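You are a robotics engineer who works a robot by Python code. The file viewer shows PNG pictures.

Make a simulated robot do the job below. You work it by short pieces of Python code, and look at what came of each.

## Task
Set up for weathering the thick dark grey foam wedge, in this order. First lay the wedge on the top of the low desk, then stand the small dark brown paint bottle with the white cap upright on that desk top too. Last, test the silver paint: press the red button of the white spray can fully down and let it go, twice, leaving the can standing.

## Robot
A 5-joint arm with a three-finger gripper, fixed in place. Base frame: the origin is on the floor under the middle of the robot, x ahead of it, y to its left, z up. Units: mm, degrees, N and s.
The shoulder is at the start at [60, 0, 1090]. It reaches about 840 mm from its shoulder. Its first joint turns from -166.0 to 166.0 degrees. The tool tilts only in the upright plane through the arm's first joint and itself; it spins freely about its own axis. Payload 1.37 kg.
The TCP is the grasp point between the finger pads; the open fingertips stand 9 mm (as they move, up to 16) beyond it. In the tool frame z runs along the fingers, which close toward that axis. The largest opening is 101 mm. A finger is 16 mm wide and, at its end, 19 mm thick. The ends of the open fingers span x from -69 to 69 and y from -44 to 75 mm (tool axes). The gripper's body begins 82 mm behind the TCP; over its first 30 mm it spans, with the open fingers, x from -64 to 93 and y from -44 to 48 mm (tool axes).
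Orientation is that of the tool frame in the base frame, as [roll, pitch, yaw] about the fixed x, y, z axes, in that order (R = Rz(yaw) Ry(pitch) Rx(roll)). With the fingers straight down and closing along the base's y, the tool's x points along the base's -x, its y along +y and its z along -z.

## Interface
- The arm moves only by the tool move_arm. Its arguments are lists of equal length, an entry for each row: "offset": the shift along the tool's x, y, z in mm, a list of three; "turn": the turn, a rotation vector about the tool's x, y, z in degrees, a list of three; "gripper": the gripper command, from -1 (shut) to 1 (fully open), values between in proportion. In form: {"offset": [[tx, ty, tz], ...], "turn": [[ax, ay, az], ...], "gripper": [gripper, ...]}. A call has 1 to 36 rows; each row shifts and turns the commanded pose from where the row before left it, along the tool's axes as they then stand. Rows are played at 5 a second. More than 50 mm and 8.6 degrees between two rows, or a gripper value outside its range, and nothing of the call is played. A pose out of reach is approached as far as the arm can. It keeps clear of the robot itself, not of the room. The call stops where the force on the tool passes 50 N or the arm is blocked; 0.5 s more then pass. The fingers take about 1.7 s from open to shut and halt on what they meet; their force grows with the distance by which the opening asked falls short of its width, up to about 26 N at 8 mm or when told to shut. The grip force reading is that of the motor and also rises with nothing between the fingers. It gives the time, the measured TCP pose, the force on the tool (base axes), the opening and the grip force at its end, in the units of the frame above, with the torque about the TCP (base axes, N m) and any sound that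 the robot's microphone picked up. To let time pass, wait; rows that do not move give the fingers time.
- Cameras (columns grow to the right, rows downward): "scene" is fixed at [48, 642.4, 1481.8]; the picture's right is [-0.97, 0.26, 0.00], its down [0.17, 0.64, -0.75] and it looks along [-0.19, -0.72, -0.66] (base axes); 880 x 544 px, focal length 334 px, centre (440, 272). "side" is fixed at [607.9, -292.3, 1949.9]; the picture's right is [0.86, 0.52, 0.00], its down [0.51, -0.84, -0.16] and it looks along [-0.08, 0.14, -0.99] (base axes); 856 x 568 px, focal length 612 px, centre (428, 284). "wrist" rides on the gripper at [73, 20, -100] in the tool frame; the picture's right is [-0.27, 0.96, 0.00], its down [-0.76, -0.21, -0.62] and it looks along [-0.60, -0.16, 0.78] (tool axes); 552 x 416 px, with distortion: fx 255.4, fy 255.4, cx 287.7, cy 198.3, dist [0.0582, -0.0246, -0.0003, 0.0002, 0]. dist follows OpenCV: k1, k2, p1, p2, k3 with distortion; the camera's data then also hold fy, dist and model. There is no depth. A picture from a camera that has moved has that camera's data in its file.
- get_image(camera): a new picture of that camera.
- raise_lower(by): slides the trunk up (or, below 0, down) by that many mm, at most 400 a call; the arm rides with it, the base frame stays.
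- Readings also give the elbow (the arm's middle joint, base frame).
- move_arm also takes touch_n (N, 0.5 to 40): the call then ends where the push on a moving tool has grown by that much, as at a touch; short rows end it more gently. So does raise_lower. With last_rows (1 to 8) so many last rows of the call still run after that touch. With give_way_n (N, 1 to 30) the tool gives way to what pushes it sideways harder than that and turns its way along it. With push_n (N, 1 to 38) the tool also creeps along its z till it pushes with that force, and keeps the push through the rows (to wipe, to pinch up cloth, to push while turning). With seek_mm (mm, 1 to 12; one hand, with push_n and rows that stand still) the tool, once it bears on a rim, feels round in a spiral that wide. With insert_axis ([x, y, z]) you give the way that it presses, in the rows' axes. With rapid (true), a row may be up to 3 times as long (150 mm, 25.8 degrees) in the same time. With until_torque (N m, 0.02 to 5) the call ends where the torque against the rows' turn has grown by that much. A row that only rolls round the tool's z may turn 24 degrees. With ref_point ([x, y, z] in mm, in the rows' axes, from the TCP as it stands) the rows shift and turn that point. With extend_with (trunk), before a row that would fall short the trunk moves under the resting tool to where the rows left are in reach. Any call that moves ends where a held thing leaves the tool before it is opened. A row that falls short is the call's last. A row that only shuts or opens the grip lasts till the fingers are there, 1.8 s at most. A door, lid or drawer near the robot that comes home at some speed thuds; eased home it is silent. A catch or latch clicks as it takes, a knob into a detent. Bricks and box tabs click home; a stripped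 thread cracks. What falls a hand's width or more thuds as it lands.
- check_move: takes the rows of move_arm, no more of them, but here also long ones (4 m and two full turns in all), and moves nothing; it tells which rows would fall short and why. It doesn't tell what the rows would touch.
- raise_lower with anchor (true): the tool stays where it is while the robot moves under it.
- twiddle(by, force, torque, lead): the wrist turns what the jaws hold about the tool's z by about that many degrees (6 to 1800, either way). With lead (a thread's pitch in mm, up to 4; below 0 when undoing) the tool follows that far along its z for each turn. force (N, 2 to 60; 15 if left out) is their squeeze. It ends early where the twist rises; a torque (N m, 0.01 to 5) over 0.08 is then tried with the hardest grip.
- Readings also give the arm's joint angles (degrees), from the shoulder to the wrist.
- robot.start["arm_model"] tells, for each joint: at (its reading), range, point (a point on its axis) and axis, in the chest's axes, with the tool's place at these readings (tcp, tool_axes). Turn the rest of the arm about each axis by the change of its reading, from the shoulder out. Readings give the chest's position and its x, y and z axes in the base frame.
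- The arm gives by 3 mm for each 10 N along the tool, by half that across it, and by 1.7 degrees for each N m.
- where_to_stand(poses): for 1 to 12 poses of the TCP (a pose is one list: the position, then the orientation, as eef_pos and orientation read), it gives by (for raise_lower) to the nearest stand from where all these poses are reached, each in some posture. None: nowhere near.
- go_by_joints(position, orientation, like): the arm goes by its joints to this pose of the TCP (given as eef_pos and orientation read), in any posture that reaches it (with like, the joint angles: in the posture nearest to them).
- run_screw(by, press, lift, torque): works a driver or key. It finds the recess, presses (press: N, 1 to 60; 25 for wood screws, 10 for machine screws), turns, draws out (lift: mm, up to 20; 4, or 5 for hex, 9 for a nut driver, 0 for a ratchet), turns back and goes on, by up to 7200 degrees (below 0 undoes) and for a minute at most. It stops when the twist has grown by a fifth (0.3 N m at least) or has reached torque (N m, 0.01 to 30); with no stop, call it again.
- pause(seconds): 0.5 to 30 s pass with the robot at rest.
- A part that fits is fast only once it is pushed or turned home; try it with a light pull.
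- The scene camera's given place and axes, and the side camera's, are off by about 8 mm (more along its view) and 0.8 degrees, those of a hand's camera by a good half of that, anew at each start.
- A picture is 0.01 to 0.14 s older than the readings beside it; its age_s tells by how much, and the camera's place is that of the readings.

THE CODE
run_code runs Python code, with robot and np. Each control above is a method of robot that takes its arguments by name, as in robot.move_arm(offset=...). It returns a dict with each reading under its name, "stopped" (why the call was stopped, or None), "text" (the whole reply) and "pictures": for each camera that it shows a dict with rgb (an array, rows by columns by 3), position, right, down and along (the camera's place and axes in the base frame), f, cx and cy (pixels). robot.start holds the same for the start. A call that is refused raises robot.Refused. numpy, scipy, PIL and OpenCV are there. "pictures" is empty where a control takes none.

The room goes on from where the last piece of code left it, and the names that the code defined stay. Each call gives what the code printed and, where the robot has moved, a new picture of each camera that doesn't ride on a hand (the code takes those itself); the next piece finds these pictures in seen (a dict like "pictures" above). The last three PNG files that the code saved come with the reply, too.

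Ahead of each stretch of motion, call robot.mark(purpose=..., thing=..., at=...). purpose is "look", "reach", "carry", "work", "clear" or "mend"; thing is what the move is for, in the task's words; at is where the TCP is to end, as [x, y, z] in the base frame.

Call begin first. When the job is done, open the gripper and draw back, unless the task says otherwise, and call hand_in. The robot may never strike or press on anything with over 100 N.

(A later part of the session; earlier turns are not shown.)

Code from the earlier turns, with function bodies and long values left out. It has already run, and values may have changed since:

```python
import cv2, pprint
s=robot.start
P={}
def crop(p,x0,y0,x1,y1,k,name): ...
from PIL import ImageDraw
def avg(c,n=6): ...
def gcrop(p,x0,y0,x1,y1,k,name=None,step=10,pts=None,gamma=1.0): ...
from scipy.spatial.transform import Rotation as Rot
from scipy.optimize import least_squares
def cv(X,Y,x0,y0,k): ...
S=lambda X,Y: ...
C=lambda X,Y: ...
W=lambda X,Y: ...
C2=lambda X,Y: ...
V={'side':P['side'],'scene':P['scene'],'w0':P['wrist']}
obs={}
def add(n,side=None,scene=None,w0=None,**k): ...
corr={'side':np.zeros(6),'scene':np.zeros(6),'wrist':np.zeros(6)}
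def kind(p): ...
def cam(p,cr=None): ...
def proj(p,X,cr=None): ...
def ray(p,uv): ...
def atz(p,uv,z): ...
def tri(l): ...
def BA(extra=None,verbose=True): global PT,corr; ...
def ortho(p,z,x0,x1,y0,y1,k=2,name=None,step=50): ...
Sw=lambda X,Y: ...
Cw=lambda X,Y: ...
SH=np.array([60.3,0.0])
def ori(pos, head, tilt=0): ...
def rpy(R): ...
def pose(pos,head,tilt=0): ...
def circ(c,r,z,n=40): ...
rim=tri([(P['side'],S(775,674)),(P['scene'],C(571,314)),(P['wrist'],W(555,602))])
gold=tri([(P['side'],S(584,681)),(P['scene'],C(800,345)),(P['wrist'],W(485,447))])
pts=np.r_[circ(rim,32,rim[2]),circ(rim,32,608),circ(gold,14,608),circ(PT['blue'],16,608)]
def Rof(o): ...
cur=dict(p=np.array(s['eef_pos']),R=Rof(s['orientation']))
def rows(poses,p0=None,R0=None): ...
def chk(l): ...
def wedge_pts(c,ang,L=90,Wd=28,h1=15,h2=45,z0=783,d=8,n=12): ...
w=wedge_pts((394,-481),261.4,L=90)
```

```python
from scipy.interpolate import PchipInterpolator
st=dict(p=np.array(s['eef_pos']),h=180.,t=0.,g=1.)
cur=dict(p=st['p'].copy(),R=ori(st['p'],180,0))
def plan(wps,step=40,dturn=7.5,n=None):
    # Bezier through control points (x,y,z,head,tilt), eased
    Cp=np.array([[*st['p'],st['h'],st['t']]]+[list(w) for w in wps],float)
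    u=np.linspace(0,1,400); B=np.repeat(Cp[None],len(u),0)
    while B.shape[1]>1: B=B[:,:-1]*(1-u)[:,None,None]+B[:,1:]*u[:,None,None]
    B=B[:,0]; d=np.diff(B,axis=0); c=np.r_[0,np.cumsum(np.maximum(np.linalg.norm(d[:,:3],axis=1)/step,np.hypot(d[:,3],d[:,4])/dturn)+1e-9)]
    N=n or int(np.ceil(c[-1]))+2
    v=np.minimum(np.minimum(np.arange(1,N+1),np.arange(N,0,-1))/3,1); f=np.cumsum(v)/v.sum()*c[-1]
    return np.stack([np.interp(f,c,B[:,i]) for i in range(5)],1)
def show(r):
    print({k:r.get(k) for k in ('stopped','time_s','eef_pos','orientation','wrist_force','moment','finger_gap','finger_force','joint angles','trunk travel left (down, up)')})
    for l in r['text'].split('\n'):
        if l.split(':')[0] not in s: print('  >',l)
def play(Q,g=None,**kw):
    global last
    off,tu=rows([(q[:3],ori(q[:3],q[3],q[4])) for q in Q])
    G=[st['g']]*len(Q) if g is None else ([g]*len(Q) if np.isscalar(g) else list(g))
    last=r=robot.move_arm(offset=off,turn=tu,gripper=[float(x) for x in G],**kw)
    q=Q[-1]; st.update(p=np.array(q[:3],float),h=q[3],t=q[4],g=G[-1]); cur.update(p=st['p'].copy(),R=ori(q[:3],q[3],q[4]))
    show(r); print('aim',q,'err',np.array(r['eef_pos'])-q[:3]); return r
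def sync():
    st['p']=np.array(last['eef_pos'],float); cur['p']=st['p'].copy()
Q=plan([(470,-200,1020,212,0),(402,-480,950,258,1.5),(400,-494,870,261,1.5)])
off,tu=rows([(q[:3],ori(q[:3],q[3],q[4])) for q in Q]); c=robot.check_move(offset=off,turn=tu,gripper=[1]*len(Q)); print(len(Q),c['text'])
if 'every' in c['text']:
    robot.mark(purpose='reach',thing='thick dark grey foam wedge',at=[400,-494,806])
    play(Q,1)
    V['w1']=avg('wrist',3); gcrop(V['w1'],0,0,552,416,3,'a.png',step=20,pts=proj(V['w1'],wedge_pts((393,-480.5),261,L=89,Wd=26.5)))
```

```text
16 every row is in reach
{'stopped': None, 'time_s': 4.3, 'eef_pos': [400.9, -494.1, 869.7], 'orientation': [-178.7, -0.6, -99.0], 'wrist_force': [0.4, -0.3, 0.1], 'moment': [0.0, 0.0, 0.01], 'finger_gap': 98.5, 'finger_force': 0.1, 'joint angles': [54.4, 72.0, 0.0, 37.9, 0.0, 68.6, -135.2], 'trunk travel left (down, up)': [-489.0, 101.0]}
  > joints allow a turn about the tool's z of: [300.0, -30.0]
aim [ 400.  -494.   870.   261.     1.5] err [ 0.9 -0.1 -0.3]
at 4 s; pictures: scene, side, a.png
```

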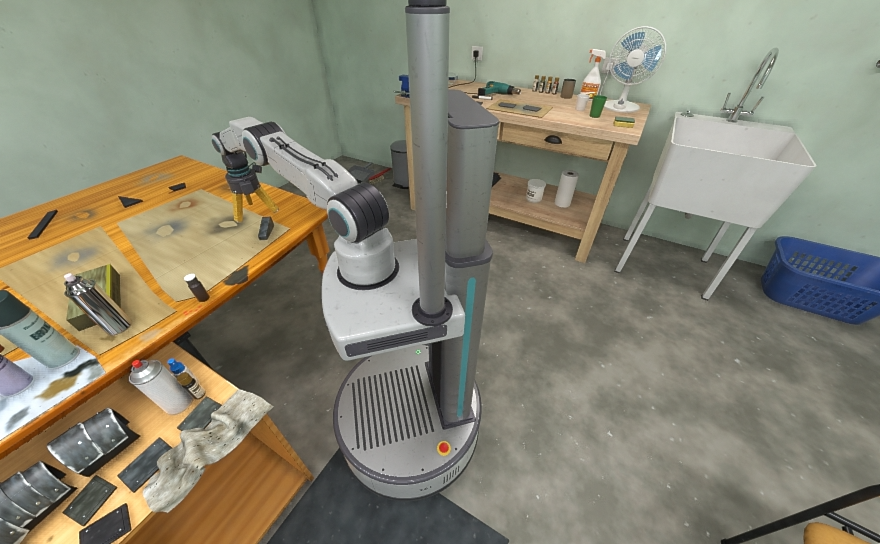

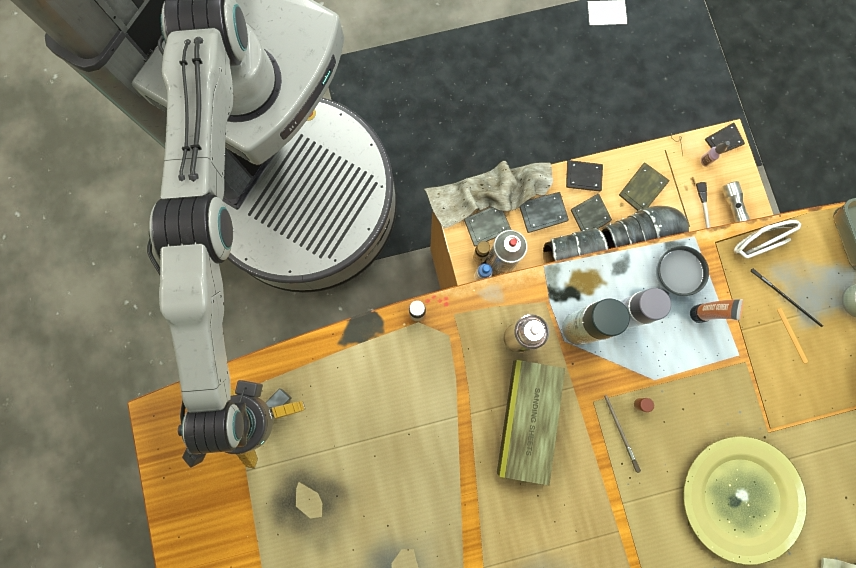

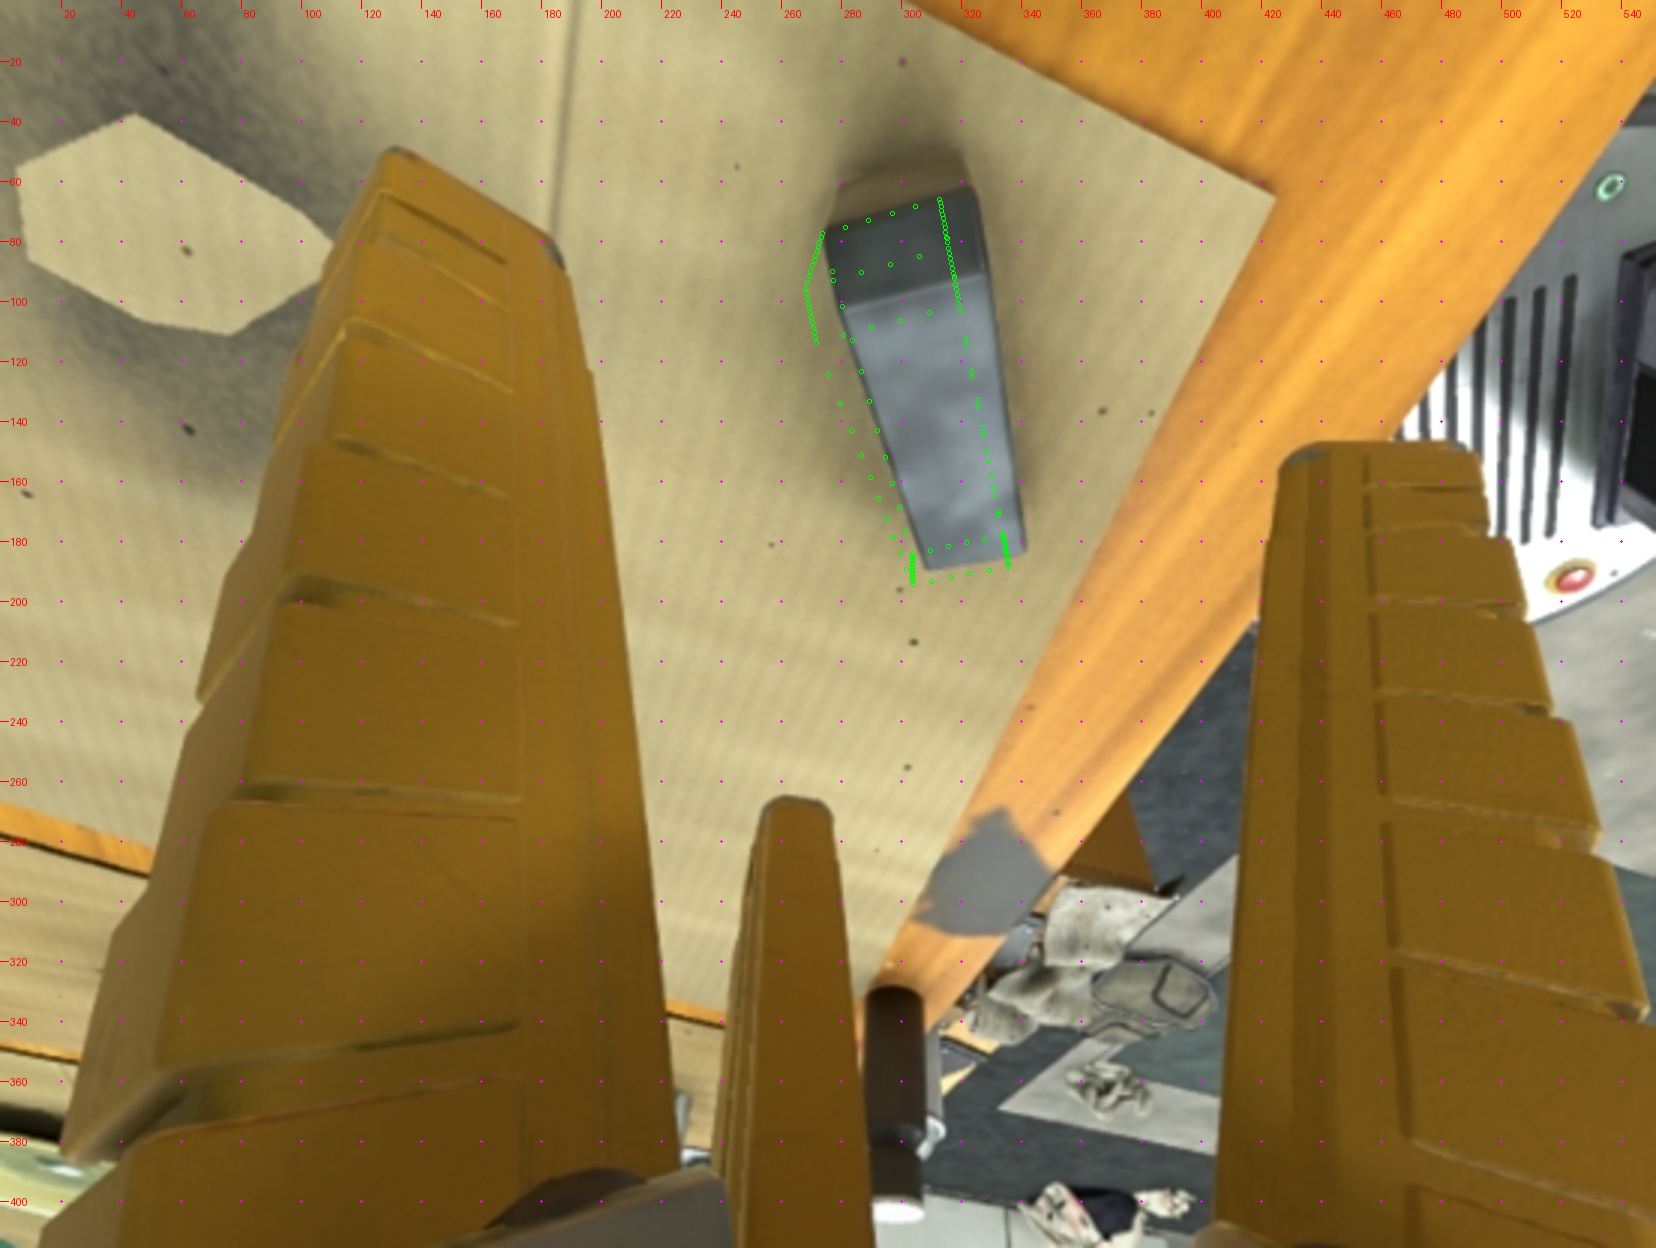

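```python
W3=lambda X,Y:cv(X,Y,0,0,3)
add('t6',w1=W3(1277,195)); add('t10',Sw(390,190),w1=W3(1103,411)); add('t11',Sw(354,125),w1=W3(1151,413)); add('t12',Sw(870,237),Cw(150,850),w1=W3(913,642)); add('cap',w1=W3(898,1211))
add('pw',(230,230),w1=W3(1611,186))
h=BA()
for n,a,b,c in [('thin1',Sw(597,160),Cw(425,630),W3(1027,551)),('thin2',Sw(730,277),Cw(265,630),W3(925,571)),('thick1',Sw(190,578),Cw(510,237),W3(988,272)),('thick2',Sw(322,700),Cw(345,240),W3(840,308))]:
    print(n,tri([(V['side'],a),(V['scene'],b),(V['w1'],c)]))
print(atz(V['w1'],W3(1027,551),h[0]+15),atz(V['w1'],W3(925,571),h[0]+15),atz(V['w1'],W3(988,272),h[0]+43),atz(V['w1'],W3(840,308),h[0]+43),atz(V['w1'],W3(975,185),h[0]+35),atz(V['w1'],W3(822,226),h[0]+35))
gcrop(seen['scene'],20,170,290,250,6,'a.png',step=20)
```

```text
54.18443114722449 [782.44 613.03] {'side': array([-1.18, -1.16, -3.04, -0.05,  0.48,  0.18]), 'scene': array([-0.83, -0.19,  1.19,  0.09,  0.36,  0.21]), 'wrist': array([-2.91, -0.03,  1.14,  0.27, -0.61, -0.67])}
dA1 [550.6  46.4 612.6] {'side': [0.2, -0.1], 'scene': [0.3, -0.7], 'w0': [0.2, 0.1]}
dA2 [585.   94.4 612.8] {'side': [-0.1, 0.1], 'scene': [-0.0, -0.1], 'w0': [0.2, -0.0]}
dA3 [549.8 120.1 613. ] {'side': [0.1, -0.2], 'w0': [-0.2, 0.0]}
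dB1 [640.7 135.7 613.3] {'side': [0.0, 0.0], 'scene': [-0.2, 0.1], 'w0': [-0.2, -0.2]}
dB2 [682.9 183.  613.3] {'side': [0.1, 0.1], 'scene': [0.2, 0.1], 'w0': [0.0, -0.0]}
dB3 [650.2 214.5 613.2] {'side': [-0.1, -0.0], 'scene': [-0.1, 0.1], 'w0': [-0.1, -0.0]}
dB4 [606.5 168.5 613.1] {'side': [-0.0, 0.2], 'w0': [0.1, -0.1]}
dC1 [711.1 217.2 613. ] {'side': [-0.1, -0.0], 'scene': [-0.1, -0.0], 'w0': [-0.0, -0.0]}
dC2 [734.6 260.  613.2] {'side': [0.1, 0.2], 'scene': [0.2, 0.0], 'w0': [0.2, 0.1]}
dC3 [770.8 234.1 612.7] {'side': [-0.2, 0.0], 'scene': [-0.3, -0.1], 'w0': [0.1, -0.1]}
dC4 [748.1 191.1 612.8] {'side': [0.0, 0.1], 'scene': [-0.1, -0.2], 'w0': [0.1, -0.2]}
dD1 [668.8 269.7 613. ] {'side': [0.1, -0.1], 'scene': [-0.1, -0.0], 'w0': [-0.1, -0.1]}
dD2 [649.9 307.2 613.1] {'side': [0.0, -0.1], 'scene': [0.2, 0.1], 'w0': [0.0, 0.3]}
dD3 [716.3 291.3 613. ] {'side': [0.1, -0.1], 'scene': [0.0, -0.0], 'w0': [-0.1, -0.0]}
dD4 [698.5 328.8 613.2] {'side': [0.1, 0.1], 'w0': [0.0, -0.1]}
button [617.9  26.  803.4] {'side': [-0.2, 0.1], 'scene': [-0.2, 0.0], 'w0': [0.1, -0.0]}
blue [598.5 -29.2 722.8] {'side': [0.0, -0.1], 'scene': [-0.3, 0.1], 'w0': [-0.2, -0.2]}
t1 [ 591.6 -151.1  781.9] {'side': [-0.0, -0.2], 'scene': [-0.1, -0.1], 'w0': [-0.1, 0.1]}
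t2 [692.9  20.5 783.1] {'side': [0.2, 0.2], 'scene': [0.3, 0.0], 'w0': [0.1, -0.1]}
t3 [ 568.  -142.7  782.1] {'side': [-0.0, -0.1], 'w0': [-0.1, 0.1]}
t4 [ 562.2 -133.2  782. ] {'side': [-0.1, -0.2], 'w0': [-0.0, 0.2]}
t5 [ 540.3 -142.5  782.1] {'side': [-0.2, -0.1], 'w0': [0.0, 0.2]}
t6 [ 312.4 -495.4  782.2] {'side': [-0.3, 0.2], 'scene': [0.0, 0.1], 'w1': [0.0, 0.1]}
cap [ 529.6 -185.8  866.6] {'side': [-0.2, -0.1], 'scene': [0.1, 0.2], 'w1': [-0.2, 0.0]}
t7 [ 604.2 -192.1  782.5] {'side': [-0.5, 0.0], 'scene': [-0.5, 0.3]}
t8 [ 154.9 -609.9  782.7] {'side': [0.1, 0.1], 'scene': [0.4, -0.1]}
t9 [ 537.9 -583.7  782.9] {'side': [-0.0, 0.1], 'scene': [0.1, 0.7]}
t10 [ 356.3 -462.3  782.3] {'side': [0.1, 0.2], 'w1': [0.1, 0.0]}
t11 [ 345.6 -456.8  782.1] {'side': [-0.0, 0.2], 'w1': [0.0, 0.1]}
t12 [ 428.2 -413.6  788.2] {'side': [5.7, -6.2], 'scene': [0.0, -2.1], 'w1': [-0.0, -0.4]}
pw [ -82.8 -209.9  254.9] {'side': [-0.1, -0.0], 'w1': [-0.1, 0.0]}
thin1 [ 384.22 -439.88  798.73]
thin2 [ 411.11 -444.71  799.84]
thick1 [ 370.34 -519.37  827.54]
thick2 [ 397.25 -524.11  828.59]
[ 385.07 -439.15  797.44] [ 412.45 -443.49  797.44] [ 371.5  -518.68  825.44] [ 397.83 -523.68  825.44] [ 369.14 -530.69  817.44] [ 396.21 -535.77  817.44]
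at 4 s; pictures: a.png
```

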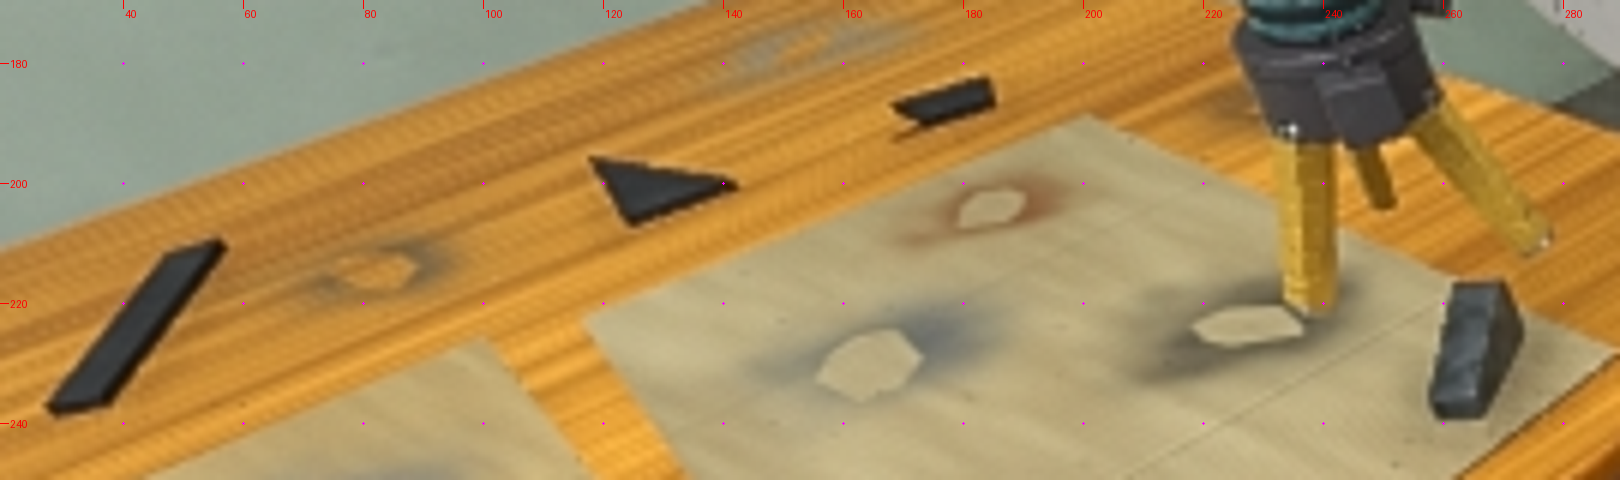

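```python
obs['t12']={'side':Sw(870,237),'w1':W3(913,642)}
print(proj(V['w1'],atz(V['side'],Sw(870,237),782.5))*3)
del obs['t12']
V['w0']['tcp']=np.array(s['eef_pos']); V['w1']['tcp']=np.array(last['eef_pos'])
V['w0']['prior']=np.r_[0,0,0,Rot.from_matrix(ori(s['eef_pos'],180,0)@Rof(s['orientation']).T).as_rotvec(degrees=True)]
V['w1']['prior']=np.r_[0,0,0,Rot.from_matrix(cur['R']@Rof(last['orientation']).T).as_rotvec(degrees=True)]
print(V['w0']['prior'],V['w1']['prior'])
def wshot(n):
    p=avg('wrist',3); p['tcp']=np.array(last['eef_pos']); p['R']=Rof(last['orientation'])
    p['prior']=np.r_[0,0,0,.5*Rot.from_matrix(cur['R']@p['R'].T).as_rotvec(degrees=True)]; p['d']=p['prior'].copy(); V[n]=p; return p
def cam(p,cr=None):
    c=(cr or corr)[kind(p)]
    if 'R0' not in p:
        u,_,vt=np.linalg.svd(np.array([p['right'],p['down'],p['along']]).T); p['R0']=u@vt
    R=p['R0']; o=np.array(p['position'])+R@c[:3]; R=R@cv2.Rodrigues(np.radians(c[3:]))[0]
    if 'd' in p:
        D=cv2.Rodrigues(np.radians(p['d'][3:]))[0]; o=p['tcp']+D@(o-p['tcp'])+p['d'][:3]; R=D@R
    return o,R
def BA(extra=None,verbose=None):
    global corr,PT
    names=list(obs); X0=np.array([tri([(V[v],uv) for v,uv in obs[n].items()]) for n in names])
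    by={v:([i for i,n in enumerate(names) if v in obs[n]],np.array([obs[n][v] for n in names if v in obs[n]])) for v in V}
    by={v:b for v,b in by.items() if b[0]}; wv=[v for v in by if 'prior' in V[v]]; m=20+6*len(wv)
    ti=[i for i,n in enumerate(names) if n[0]=='t']; di=[i for i,n in enumerate(names) if n[0]=='d']
    def un(x):
        for i,v in enumerate(wv): V[v]['d']=x[20+6*i:26+6*i].copy()
        return {'side':x[:6],'scene':x[6:12],'wrist':x[12:18]},x[18:20],x[m:].reshape(-1,3)
    def res(x):
        cr,h,X=un(x); r=[]
        for k,sc in (('side',1),('scene',1),('wrist',.55)): r.append(cr[k]/(np.array([5,5,8,.5,.5,.5])*sc))
        for v in wv: r.append((V[v]['d']-V[v]['prior'])/[.5,.5,.5,.2,.2,.2])
        for v,(i,uv) in by.items(): r.append(((proj(V[v],X[i],cr)-uv)/0.4).ravel())
        r+= [X[ti,2]-h[0],X[di,2]-h[1]]
        if extra: r.append(np.array(extra(dict(zip(names,X)),h,cr)))
        return np.concatenate(r)
    x0=np.r_[corr['side'],corr['scene'],corr['wrist'],783,614,np.concatenate([V[v]['prior'] for v in wv]),X0.ravel()]
    so=least_squares(res,x0,loss='soft_l1',f_scale=2,x_scale='jac'); corr,h,X=un(so.x); PT=dict(zip(names,X))
    print(so.cost,h,{k:v.round(2) for k,v in corr.items()},{v:V[v]['d'] for v in wv})
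    for n in names:
        e={v:(proj(V[v],PT[n])-uv).round(1).tolist() for v,uv in obs[n].items()}
        if n[0] not in 'td' or np.abs(list(e.values())).max()>1 or n in('dA1','dB1','t2'): print(n,PT[n].round(1),e)
    return h
add('wk1',Sw(190,578),Cw(510,237),w1=W3(988,272)); add('wk2',Sw(322,700),Cw(345,240),w1=W3(840,308))
add('wn1',Sw(597,163),None,w1=W3(1027,551)); add('wn2',Sw(726,277),None,w1=W3(925,571))
h=BA()
print(atz(V['w1'],W3(1027,551),h[0]+16),atz(V['w1'],W3(925,571),h[0]+16),atz(V['w1'],W3(975,185),h[0]+30),atz(V['w1'],W3(822,226),h[0]+30))
print(tri([(V['side'],Sw(148,630)),(V['w1'],W3(975,185))]),tri([(V['side'],Sw(277,748)),(V['w1'],W3(822,226))]))
```

```text
[903.19 586.97]
[ 0.   0.   0.  -0.4  0.  -0. ] [ 0.    0.    0.   -0.44  0.34 -0.01]
21.26815394965749 [781.8  611.37] {'side': array([-0.26, -0.81, -4.7 , -0.05,  0.44,  0.29]), 'scene': array([-1.46, -1.46,  0.27,  0.02,  0.41,  0.15]), 'wrist': array([-2.64, -1.03,  0.92,  0.04, -0.44, -0.36])} {'w0': array([-0.07, -0.01,  0.03, -0.37,  0.22,  0.13]), 'w1': array([ 0.07,  0.02, -0.06, -0.35, -0.  , -0.1 ])}
dA1 [551.2  46.5 610.9] {'side': [0.3, 0.0], 'scene': [0.3, -0.6], 'w0': [0.3, 0.0]}
dB1 [641.5 135.9 611.6] {'side': [0.1, 0.0], 'scene': [-0.2, 0.1], 'w0': [-0.2, -0.3]}
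button [618.5  26.2 802.4] {'side': [-0.2, 0.0], 'scene': [-0.2, 0.1], 'w0': [0.0, 0.0]}
blue [599.1 -29.3 721.7] {'side': [0.1, -0.0], 'scene': [-0.3, 0.0], 'w0': [-0.2, -0.2]}
t2 [693.7  20.5 782.2] {'side': [0.3, 0.1], 'scene': [0.2, -0.0], 'w0': [0.0, -0.1]}
cap [ 530.1 -186.1  865.8] {'side': [-0.0, 0.0], 'scene': [0.0, 0.1], 'w1': [-0.0, 0.0]}
pw [ -82.3 -209.7  259.5] {'side': [-0.2, -0.0], 'w1': [-0.1, 0.1]}
wk1 [ 370.5 -519.2  826.9] {'side': [-0.1, -0.0], 'scene': [-0.7, 0.2], 'w1': [0.0, -0.0]}
wk2 [ 396.6 -524.2  826.6] {'side': [-0.4, -0.1], 'scene': [0.0, 0.4], 'w1': [-0.1, 0.0]}
wn1 [ 384.2 -440.3  798.7] {'side': [0.1, 0.1], 'w1': [0.0, 0.0]}
wn2 [ 411.2 -444.8  798.9] {'side': [0.2, 0.3], 'w1': [0.1, 0.0]}
[ 384.27 -439.65  797.8 ] [ 411.53 -444.15  797.8 ] [ 368.06 -529.65  811.8 ] [ 396.08 -535.04  811.8 ]
[ 367.82 -530.76  818.06] [ 394.39 -535.61  818.39]
at 4 s; pictures: none, as the robot has not moved
```

```python
robot.mark(purpose='reach',thing='thick dark grey foam wedge',at=[396,-499,805])
Q=plan([(396,-499.3,845,259.6,1.5),(396,-499.3,805,259.6,1.5)],step=18)
r=play(Q,np.linspace(0.93,0.55,len(Q)))
if not r['stopped'] and np.linalg.norm(r['wrist_force'])<4:
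    r=play(np.repeat(Q[-1:],2,0),-0.27)
p=wshot('w2'); gcrop(p,0,0,552,416,2,'a.png',step=40)
```

```text
{'stopped': None, 'time_s': 5.9, 'eef_pos': [398.9, -498.4, 803.1], 'orientation': [-178.6, -0.5, -100.3], 'wrist_force': [-0.2, -0.8, -0.6], 'moment': [0.01, 0.02, 0.0], 'finger_gap': 76.4, 'finger_force': 2.0, 'joint angles': [54.9, 80.9, 0.0, 32.4, 0.0, 65.3, -134.6], 'trunk travel left (down, up)': [-489.0, 101.0]}
  > joints allow a turn about the tool's z of: [300.0, -30.0]
aim [ 396.  -499.3  805.   259.6    1.5] err [ 2.9  0.9 -1.9]
{'stopped': None, 'time_s': 7.2, 'eef_pos': [399.0, -498.7, 803.6], 'orientation': [-178.6, -0.5, -100.3], 'wrist_force': [0.0, -1.2, 1.1], 'moment': [0.03, 0.06, 0.02], 'finger_gap': 37.6, 'finger_force': 9.6, 'joint angles': [54.9, 81.0, 0.0, 32.0, 0.0, 65.6, -134.6], 'trunk travel left (down, up)': [-489.0, 101.0]}
  > mean force: [-0.14, -0.06, 0.32]
  > joints allow a turn about the tool's z of: [300.0, -30.0]
aim [ 396.  -499.3  805.   259.6    1.5] err [ 3.   0.6 -1.4]
at 7 s; pictures: scene, side, a.png
```

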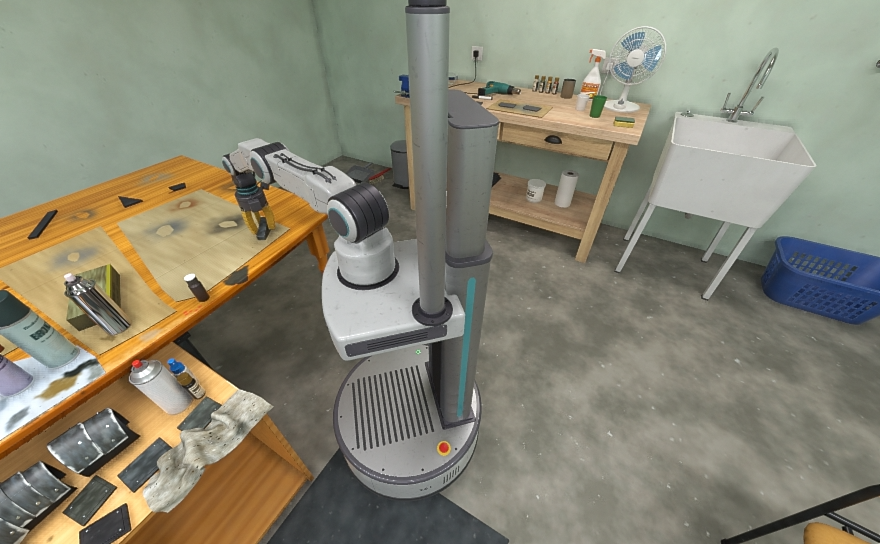

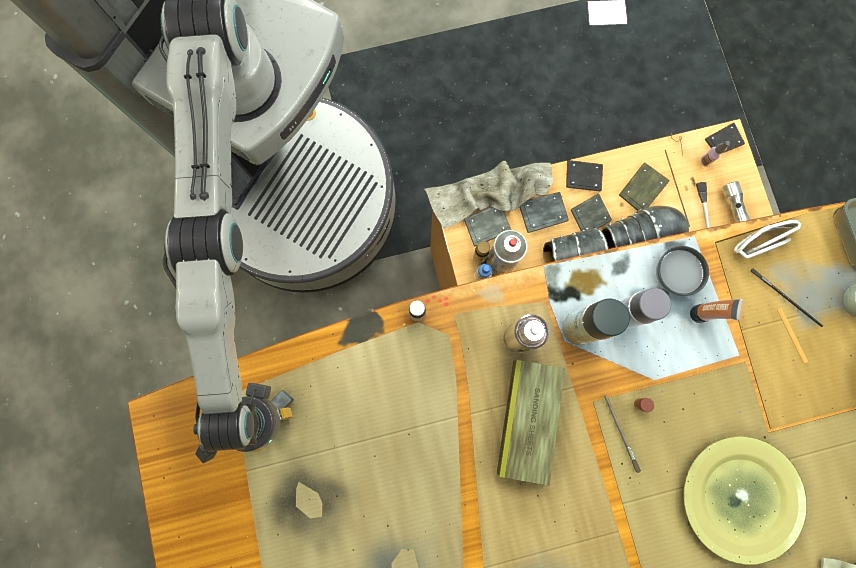

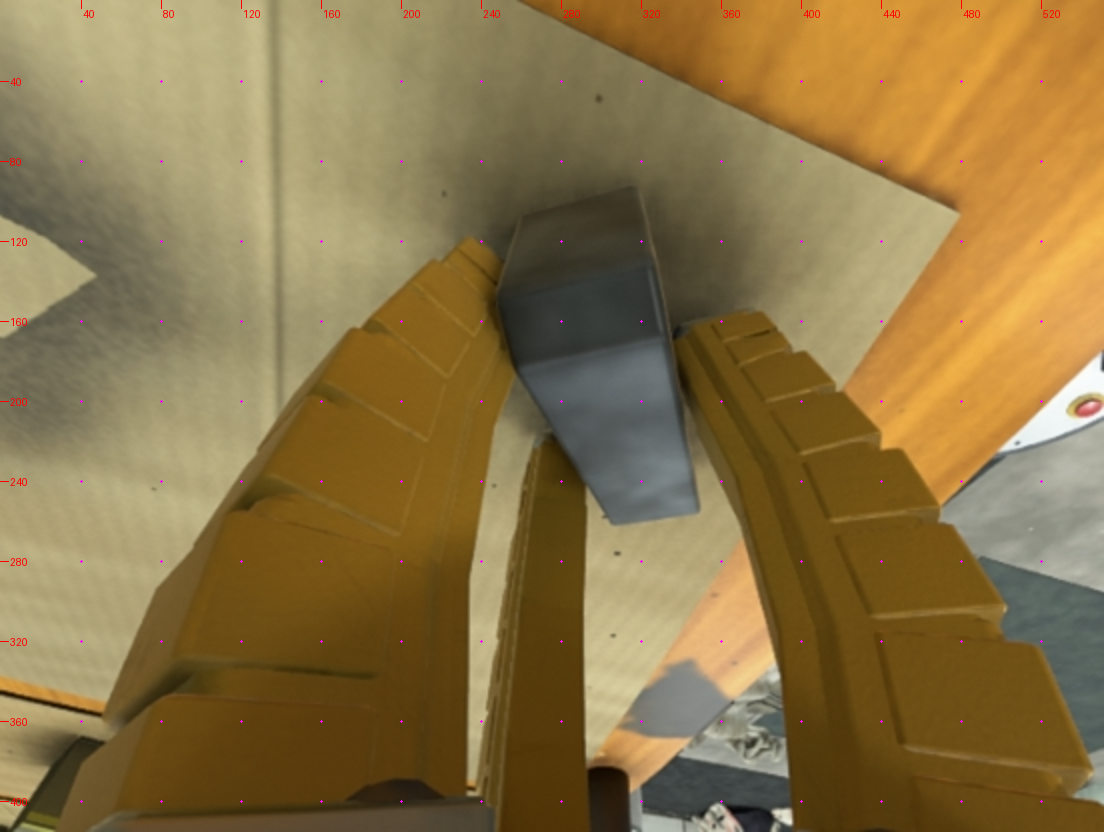

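```python
st['p']=np.array([398.3,-498.7,803.8]); cur['p']=st['p'].copy()
r=play(np.array([[*st['p'],st['h'],st['t']]]*2),-0.42)
if r['finger_force']>14:
    robot.mark(purpose='carry',thing='thick dark grey foam wedge',at=[510,10,627])
    Q=plan([(398,-498,850,259.6,1.5),(400,-470,885,252,1)],step=30)
    play(Q)
p=wshot('w3'); gcrop(p,0,0,552,416,2,'a.png',step=40)
```

```text
{'stopped': None, 'time_s': 8.8, 'eef_pos': [398.3, -497.6, 803.5], 'orientation': [-178.6, -0.5, -100.2], 'wrist_force': [0.4, 0.3, 3.1], 'moment': [-0.05, 0.07, 0.01], 'finger_gap': 33.4, 'finger_force': 26.0, 'joint angles': [54.8, 80.9, 0.0, 32.2, 0.0, 65.5, -134.6], 'trunk travel left (down, up)': [-489.0, 101.0]}
  > mean force: [-0.08, -0.4, 1.86]
  > joints allow a turn about the tool's z of: [300.0, -30.0]
aim [ 398.3 -498.7  803.8  259.6    1.5] err [ 0.   1.1 -0.3]
{'stopped': None, 'time_s': 10.3, 'eef_pos': [399.4, -468.3, 883.8], 'orientation': [-178.9, 0.1, -108.1], 'wrist_force': [-0.8, 0.5, 0.6], 'moment': [-0.02, 0.03, 0.04], 'finger_gap': 33.3, 'finger_force': 25.6, 'joint angles': [53.1, 64.8, 0.0, 51.2, 0.0, 63.1, -125.0], 'trunk travel left (down, up)': [-489.0, 101.0]}
  > joints allow a turn about the tool's z of: [290.0, -40.0]
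aim [ 400. -470.  885.  252.    1.] err [-0.6  1.7 -1.2]
at 10 s; pictures: scene, side, a.png
```

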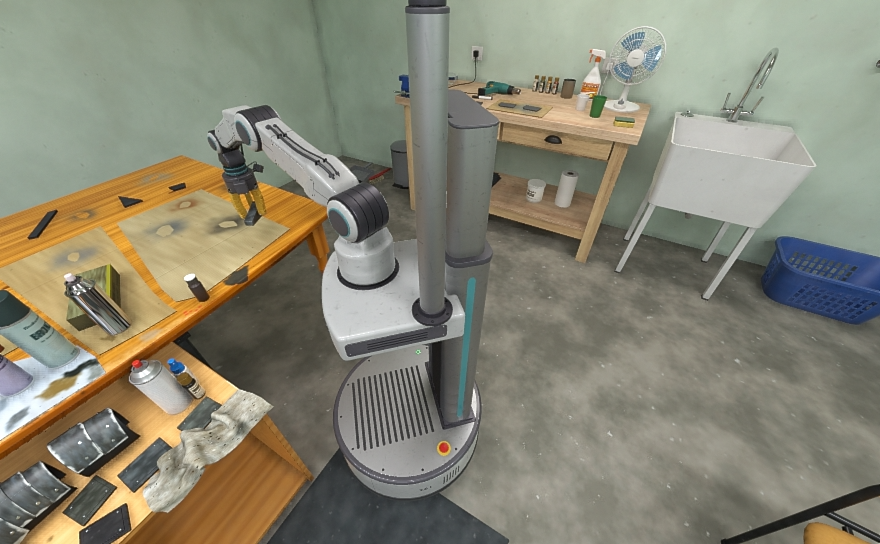

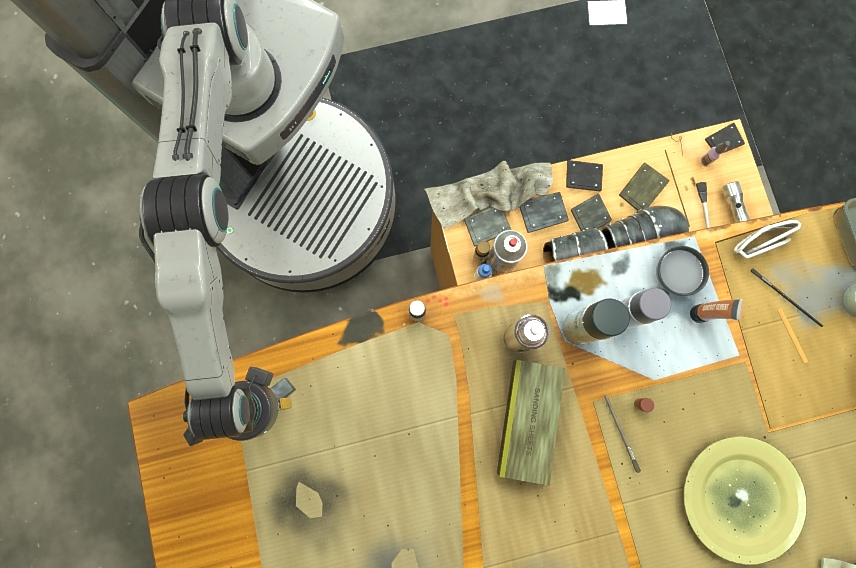

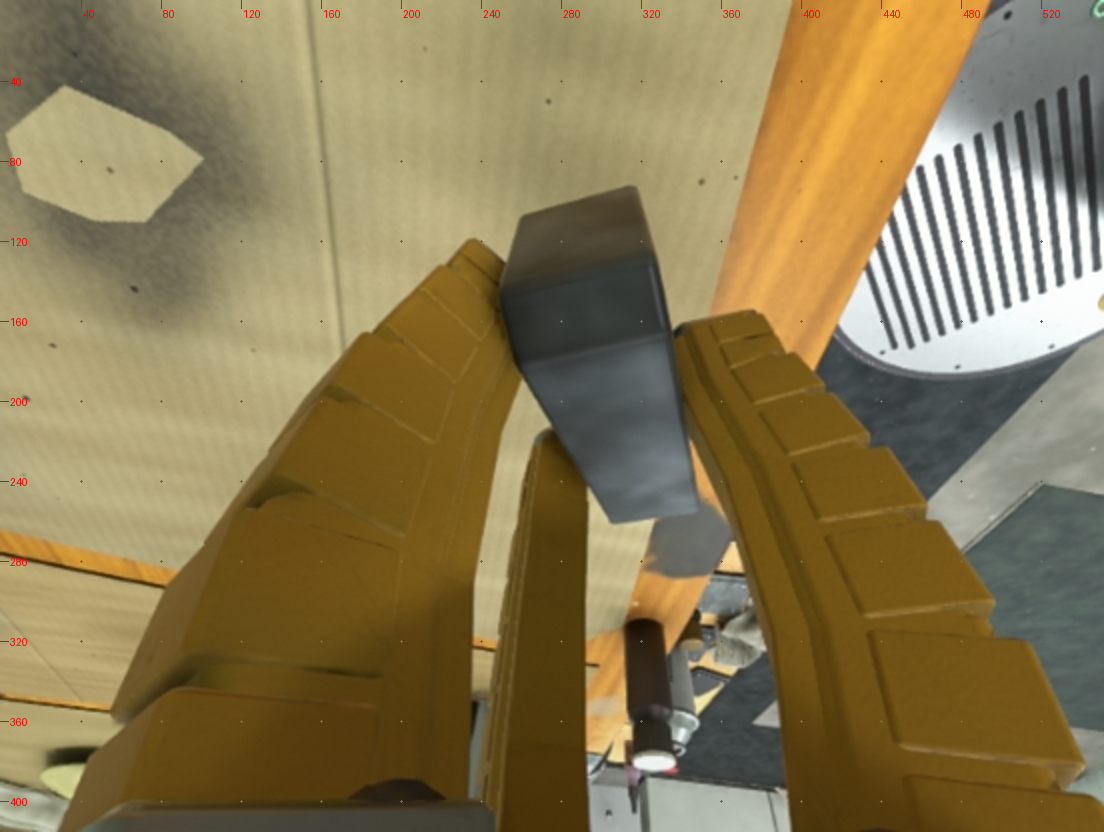

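```python
W2=lambda X,Y:cv(X,Y,0,0,2)
p=V['w2']; Rw=Rot.from_rotvec(p['d'][3:],degrees=True).as_matrix()@p['R']
cs=[atz(p,W2(636,186),782),atz(p,W2(520,217),782),atz(p,W2(612,523),798.5),atz(p,W2(698,511),798.5)]
wt=np.array([Rw.T@(c-p['tcp']) for c in cs]); print(np.array(cs),wt)
ZD=604.5
im=ortho(V['w0'],ZD,440,680,-120,120,5,step=20)
def foot(pos,head): return (ori(pos,head,0)@wt.T).T+pos
tp=np.array([516.,8,626]); hd=136
d=ImageDraw.Draw(im); f=foot(tp,hd); d.polygon([((x-440)*5,(120-y)*5) for x,y,z in f],outline=(0,0,255))
R=ori(tp,hd)
for a in (90,210,330):
    e=np.array([np.cos(np.radians(a)),np.sin(np.radians(a)),0]); t=np.array([-e[1],e[0],0])
    q=[tp+R@(e*r+t*w) for r,w in ((18,-8),(18,8),(52,8),(52,-8))]; d.polygon([((x-440)*5,(120-y)*5) for x,y,z in q],outline=(255,0,0))
d.polygon([((x-440)*5,(120-y)*5) for x,y,z in circ(tp,46,0)],outline=(0,0,0))
d.polygon([((x-440)*5,(120-y)*5) for x,y,z in [tp+R@np.array([a,b,0]) for a,b in ((-44,-20),(-64,-20),(-64,20),(-44,20))]],outline=(0,0,0))
gold=tri([(P['side'],S(584,681)),(P['scene'],C(800,345)),(P['wrist'],W(485,447))])
for c,r_ in ((gold,15),(PT['blue'],16),(PT['button'],33)): d.polygon([((x-440)*5,(120-y)*5) for x,y,z in circ(c,r_,0)],outline=(0,128,0))
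e0,e1=atz(V['side'],S(0,1058),782),atz(V['side'],S(1000,797),782); print(e0,e1)
d.line([((x-440)*5,(120-y)*5) for x,y,z in (e0,e1)],fill=(0,128,0)); im.save('a.png'); print(f)
```

```text
[[ 372.37 -530.98  782.  ]
 [ 399.09 -536.01  782.  ]
 [ 415.43 -444.55  798.5 ]
 [ 389.27 -439.68  798.5 ]] [[ 36.24  20.86  21.66]
 [ 36.38  -6.32  22.24]
 [-56.29  -6.34   4.46]
 [-56.37  20.27   3.89]]
[ 489.03 -183.66  782.  ] [690.39  22.48 782.  ]
[[504.42  48.18 604.34]
 [485.44  28.73 603.76]
 [552.09 -35.66 621.54]
 [570.63 -16.58 622.11]]
at 10 s; pictures: a.png
```

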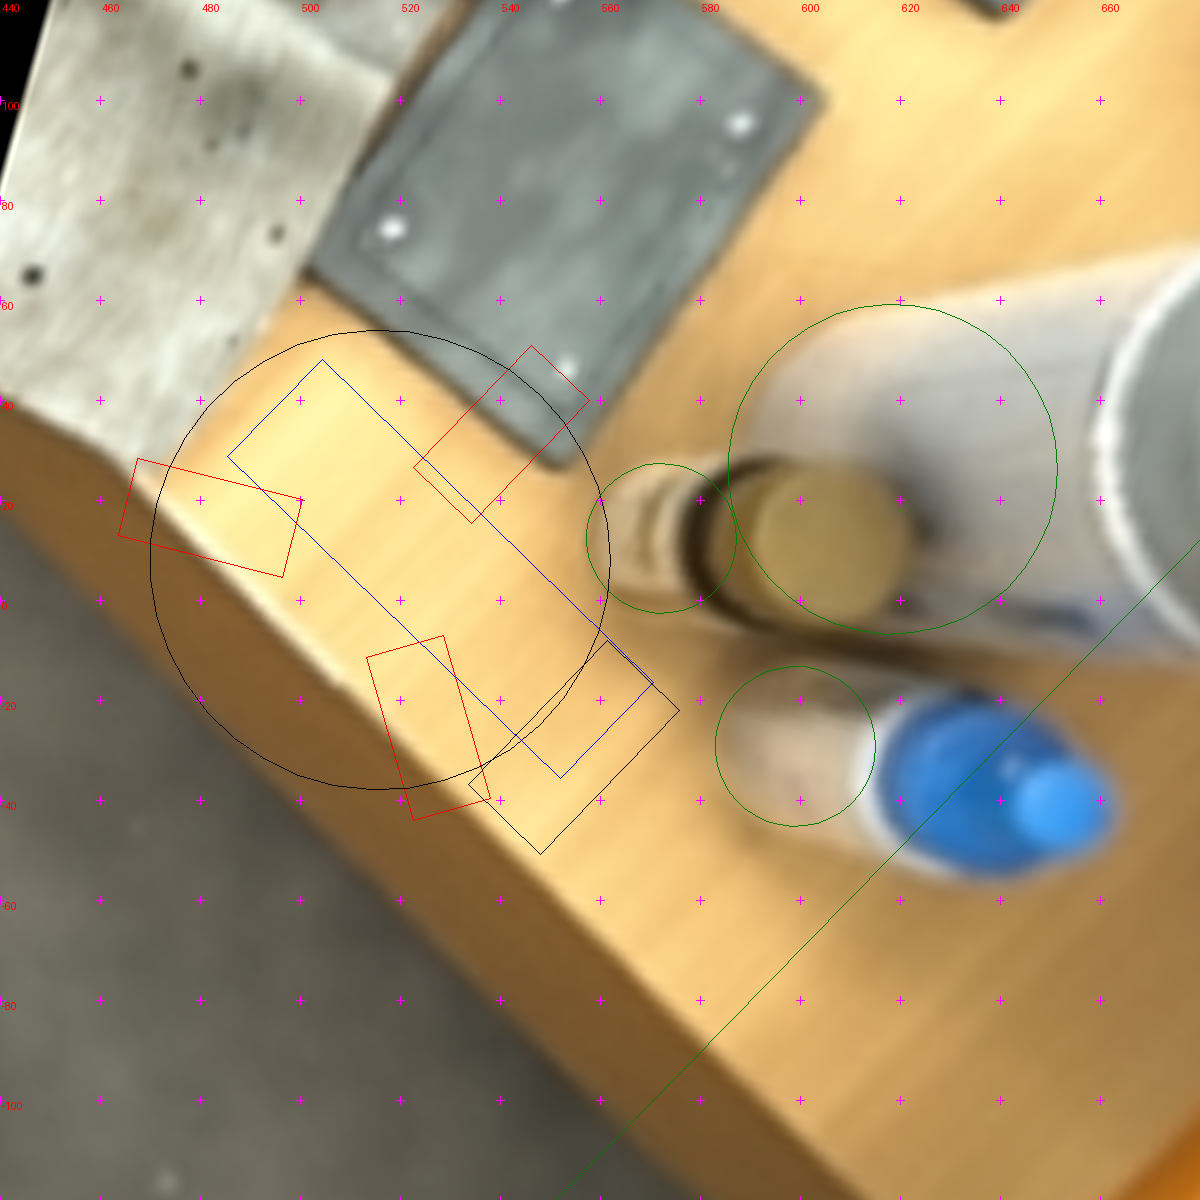

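```python
robot.mark(purpose='carry',thing='thick dark grey foam wedge',at=[512,6,626])
st['p']=(st['p']+np.array(last['eef_pos']))/2; cur['p']=st['p'].copy()
Q=plan([(395,-300,915,215,0),(400,-20,915,140,0),(510,6,885,135,0)],dturn=8)
print(len(Q),np.linalg.norm(Q[:,:2]-PT['cap'][:2],axis=1).min())
r=play(Q)
if not r['stopped']:
    p=wshot('w4'); gcrop(p,0,0,552,416,2,'b.png',step=40,pts=proj(p,np.array(list(PT.values()))))
    last=robot.raise_lower(by=-155); show(last); st['p'][2]-=155; cur['p']=st['p'].copy()
    p=wshot('w5'); gcrop(p,0,0,552,416,3,'a.png',step=20,pts=proj(p,np.r_[np.array(list(PT.values())),foot(np.array([512,6,626.]),135)]))
```

```text
18 118.37678994473558
{'stopped': None, 'time_s': 14.8, 'eef_pos': [507.5, 5.3, 886.3], 'orientation': [179.8, -0.3, 135.0], 'wrist_force': [-0.4, -0.6, 1.1], 'moment': [0.0, 0.0, -0.03], 'finger_gap': 33.3, 'finger_force': 25.3, 'joint angles': [-1.5, 45.7, 0.0, 95.8, 0.0, 38.8, 46.5], 'trunk travel left (down, up)': [-489.0, 101.0]}
  > joints allow a turn about the tool's z of: [120.0, -210.0]
aim [510.   6. 885. 135.   0.] err [-2.5 -0.7  1.3]
{'stopped': None, 'time_s': 17.3, 'eef_pos': [508.3, 5.8, 731.6], 'orientation': [179.8, -0.3, 135.0], 'wrist_force': [0.6, 0.0, 0.0], 'moment': [0.02, -0.02, 0.0], 'finger_gap': 33.3, 'finger_force': 25.9, 'joint angles': [-1.3, 45.7, 0.0, 96.1, 0.0, 38.6, 46.3], 'trunk travel left (down, up)': [-334.0, 256.0]}
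at 17 s; pictures: scene, side, b.png, a.png
```

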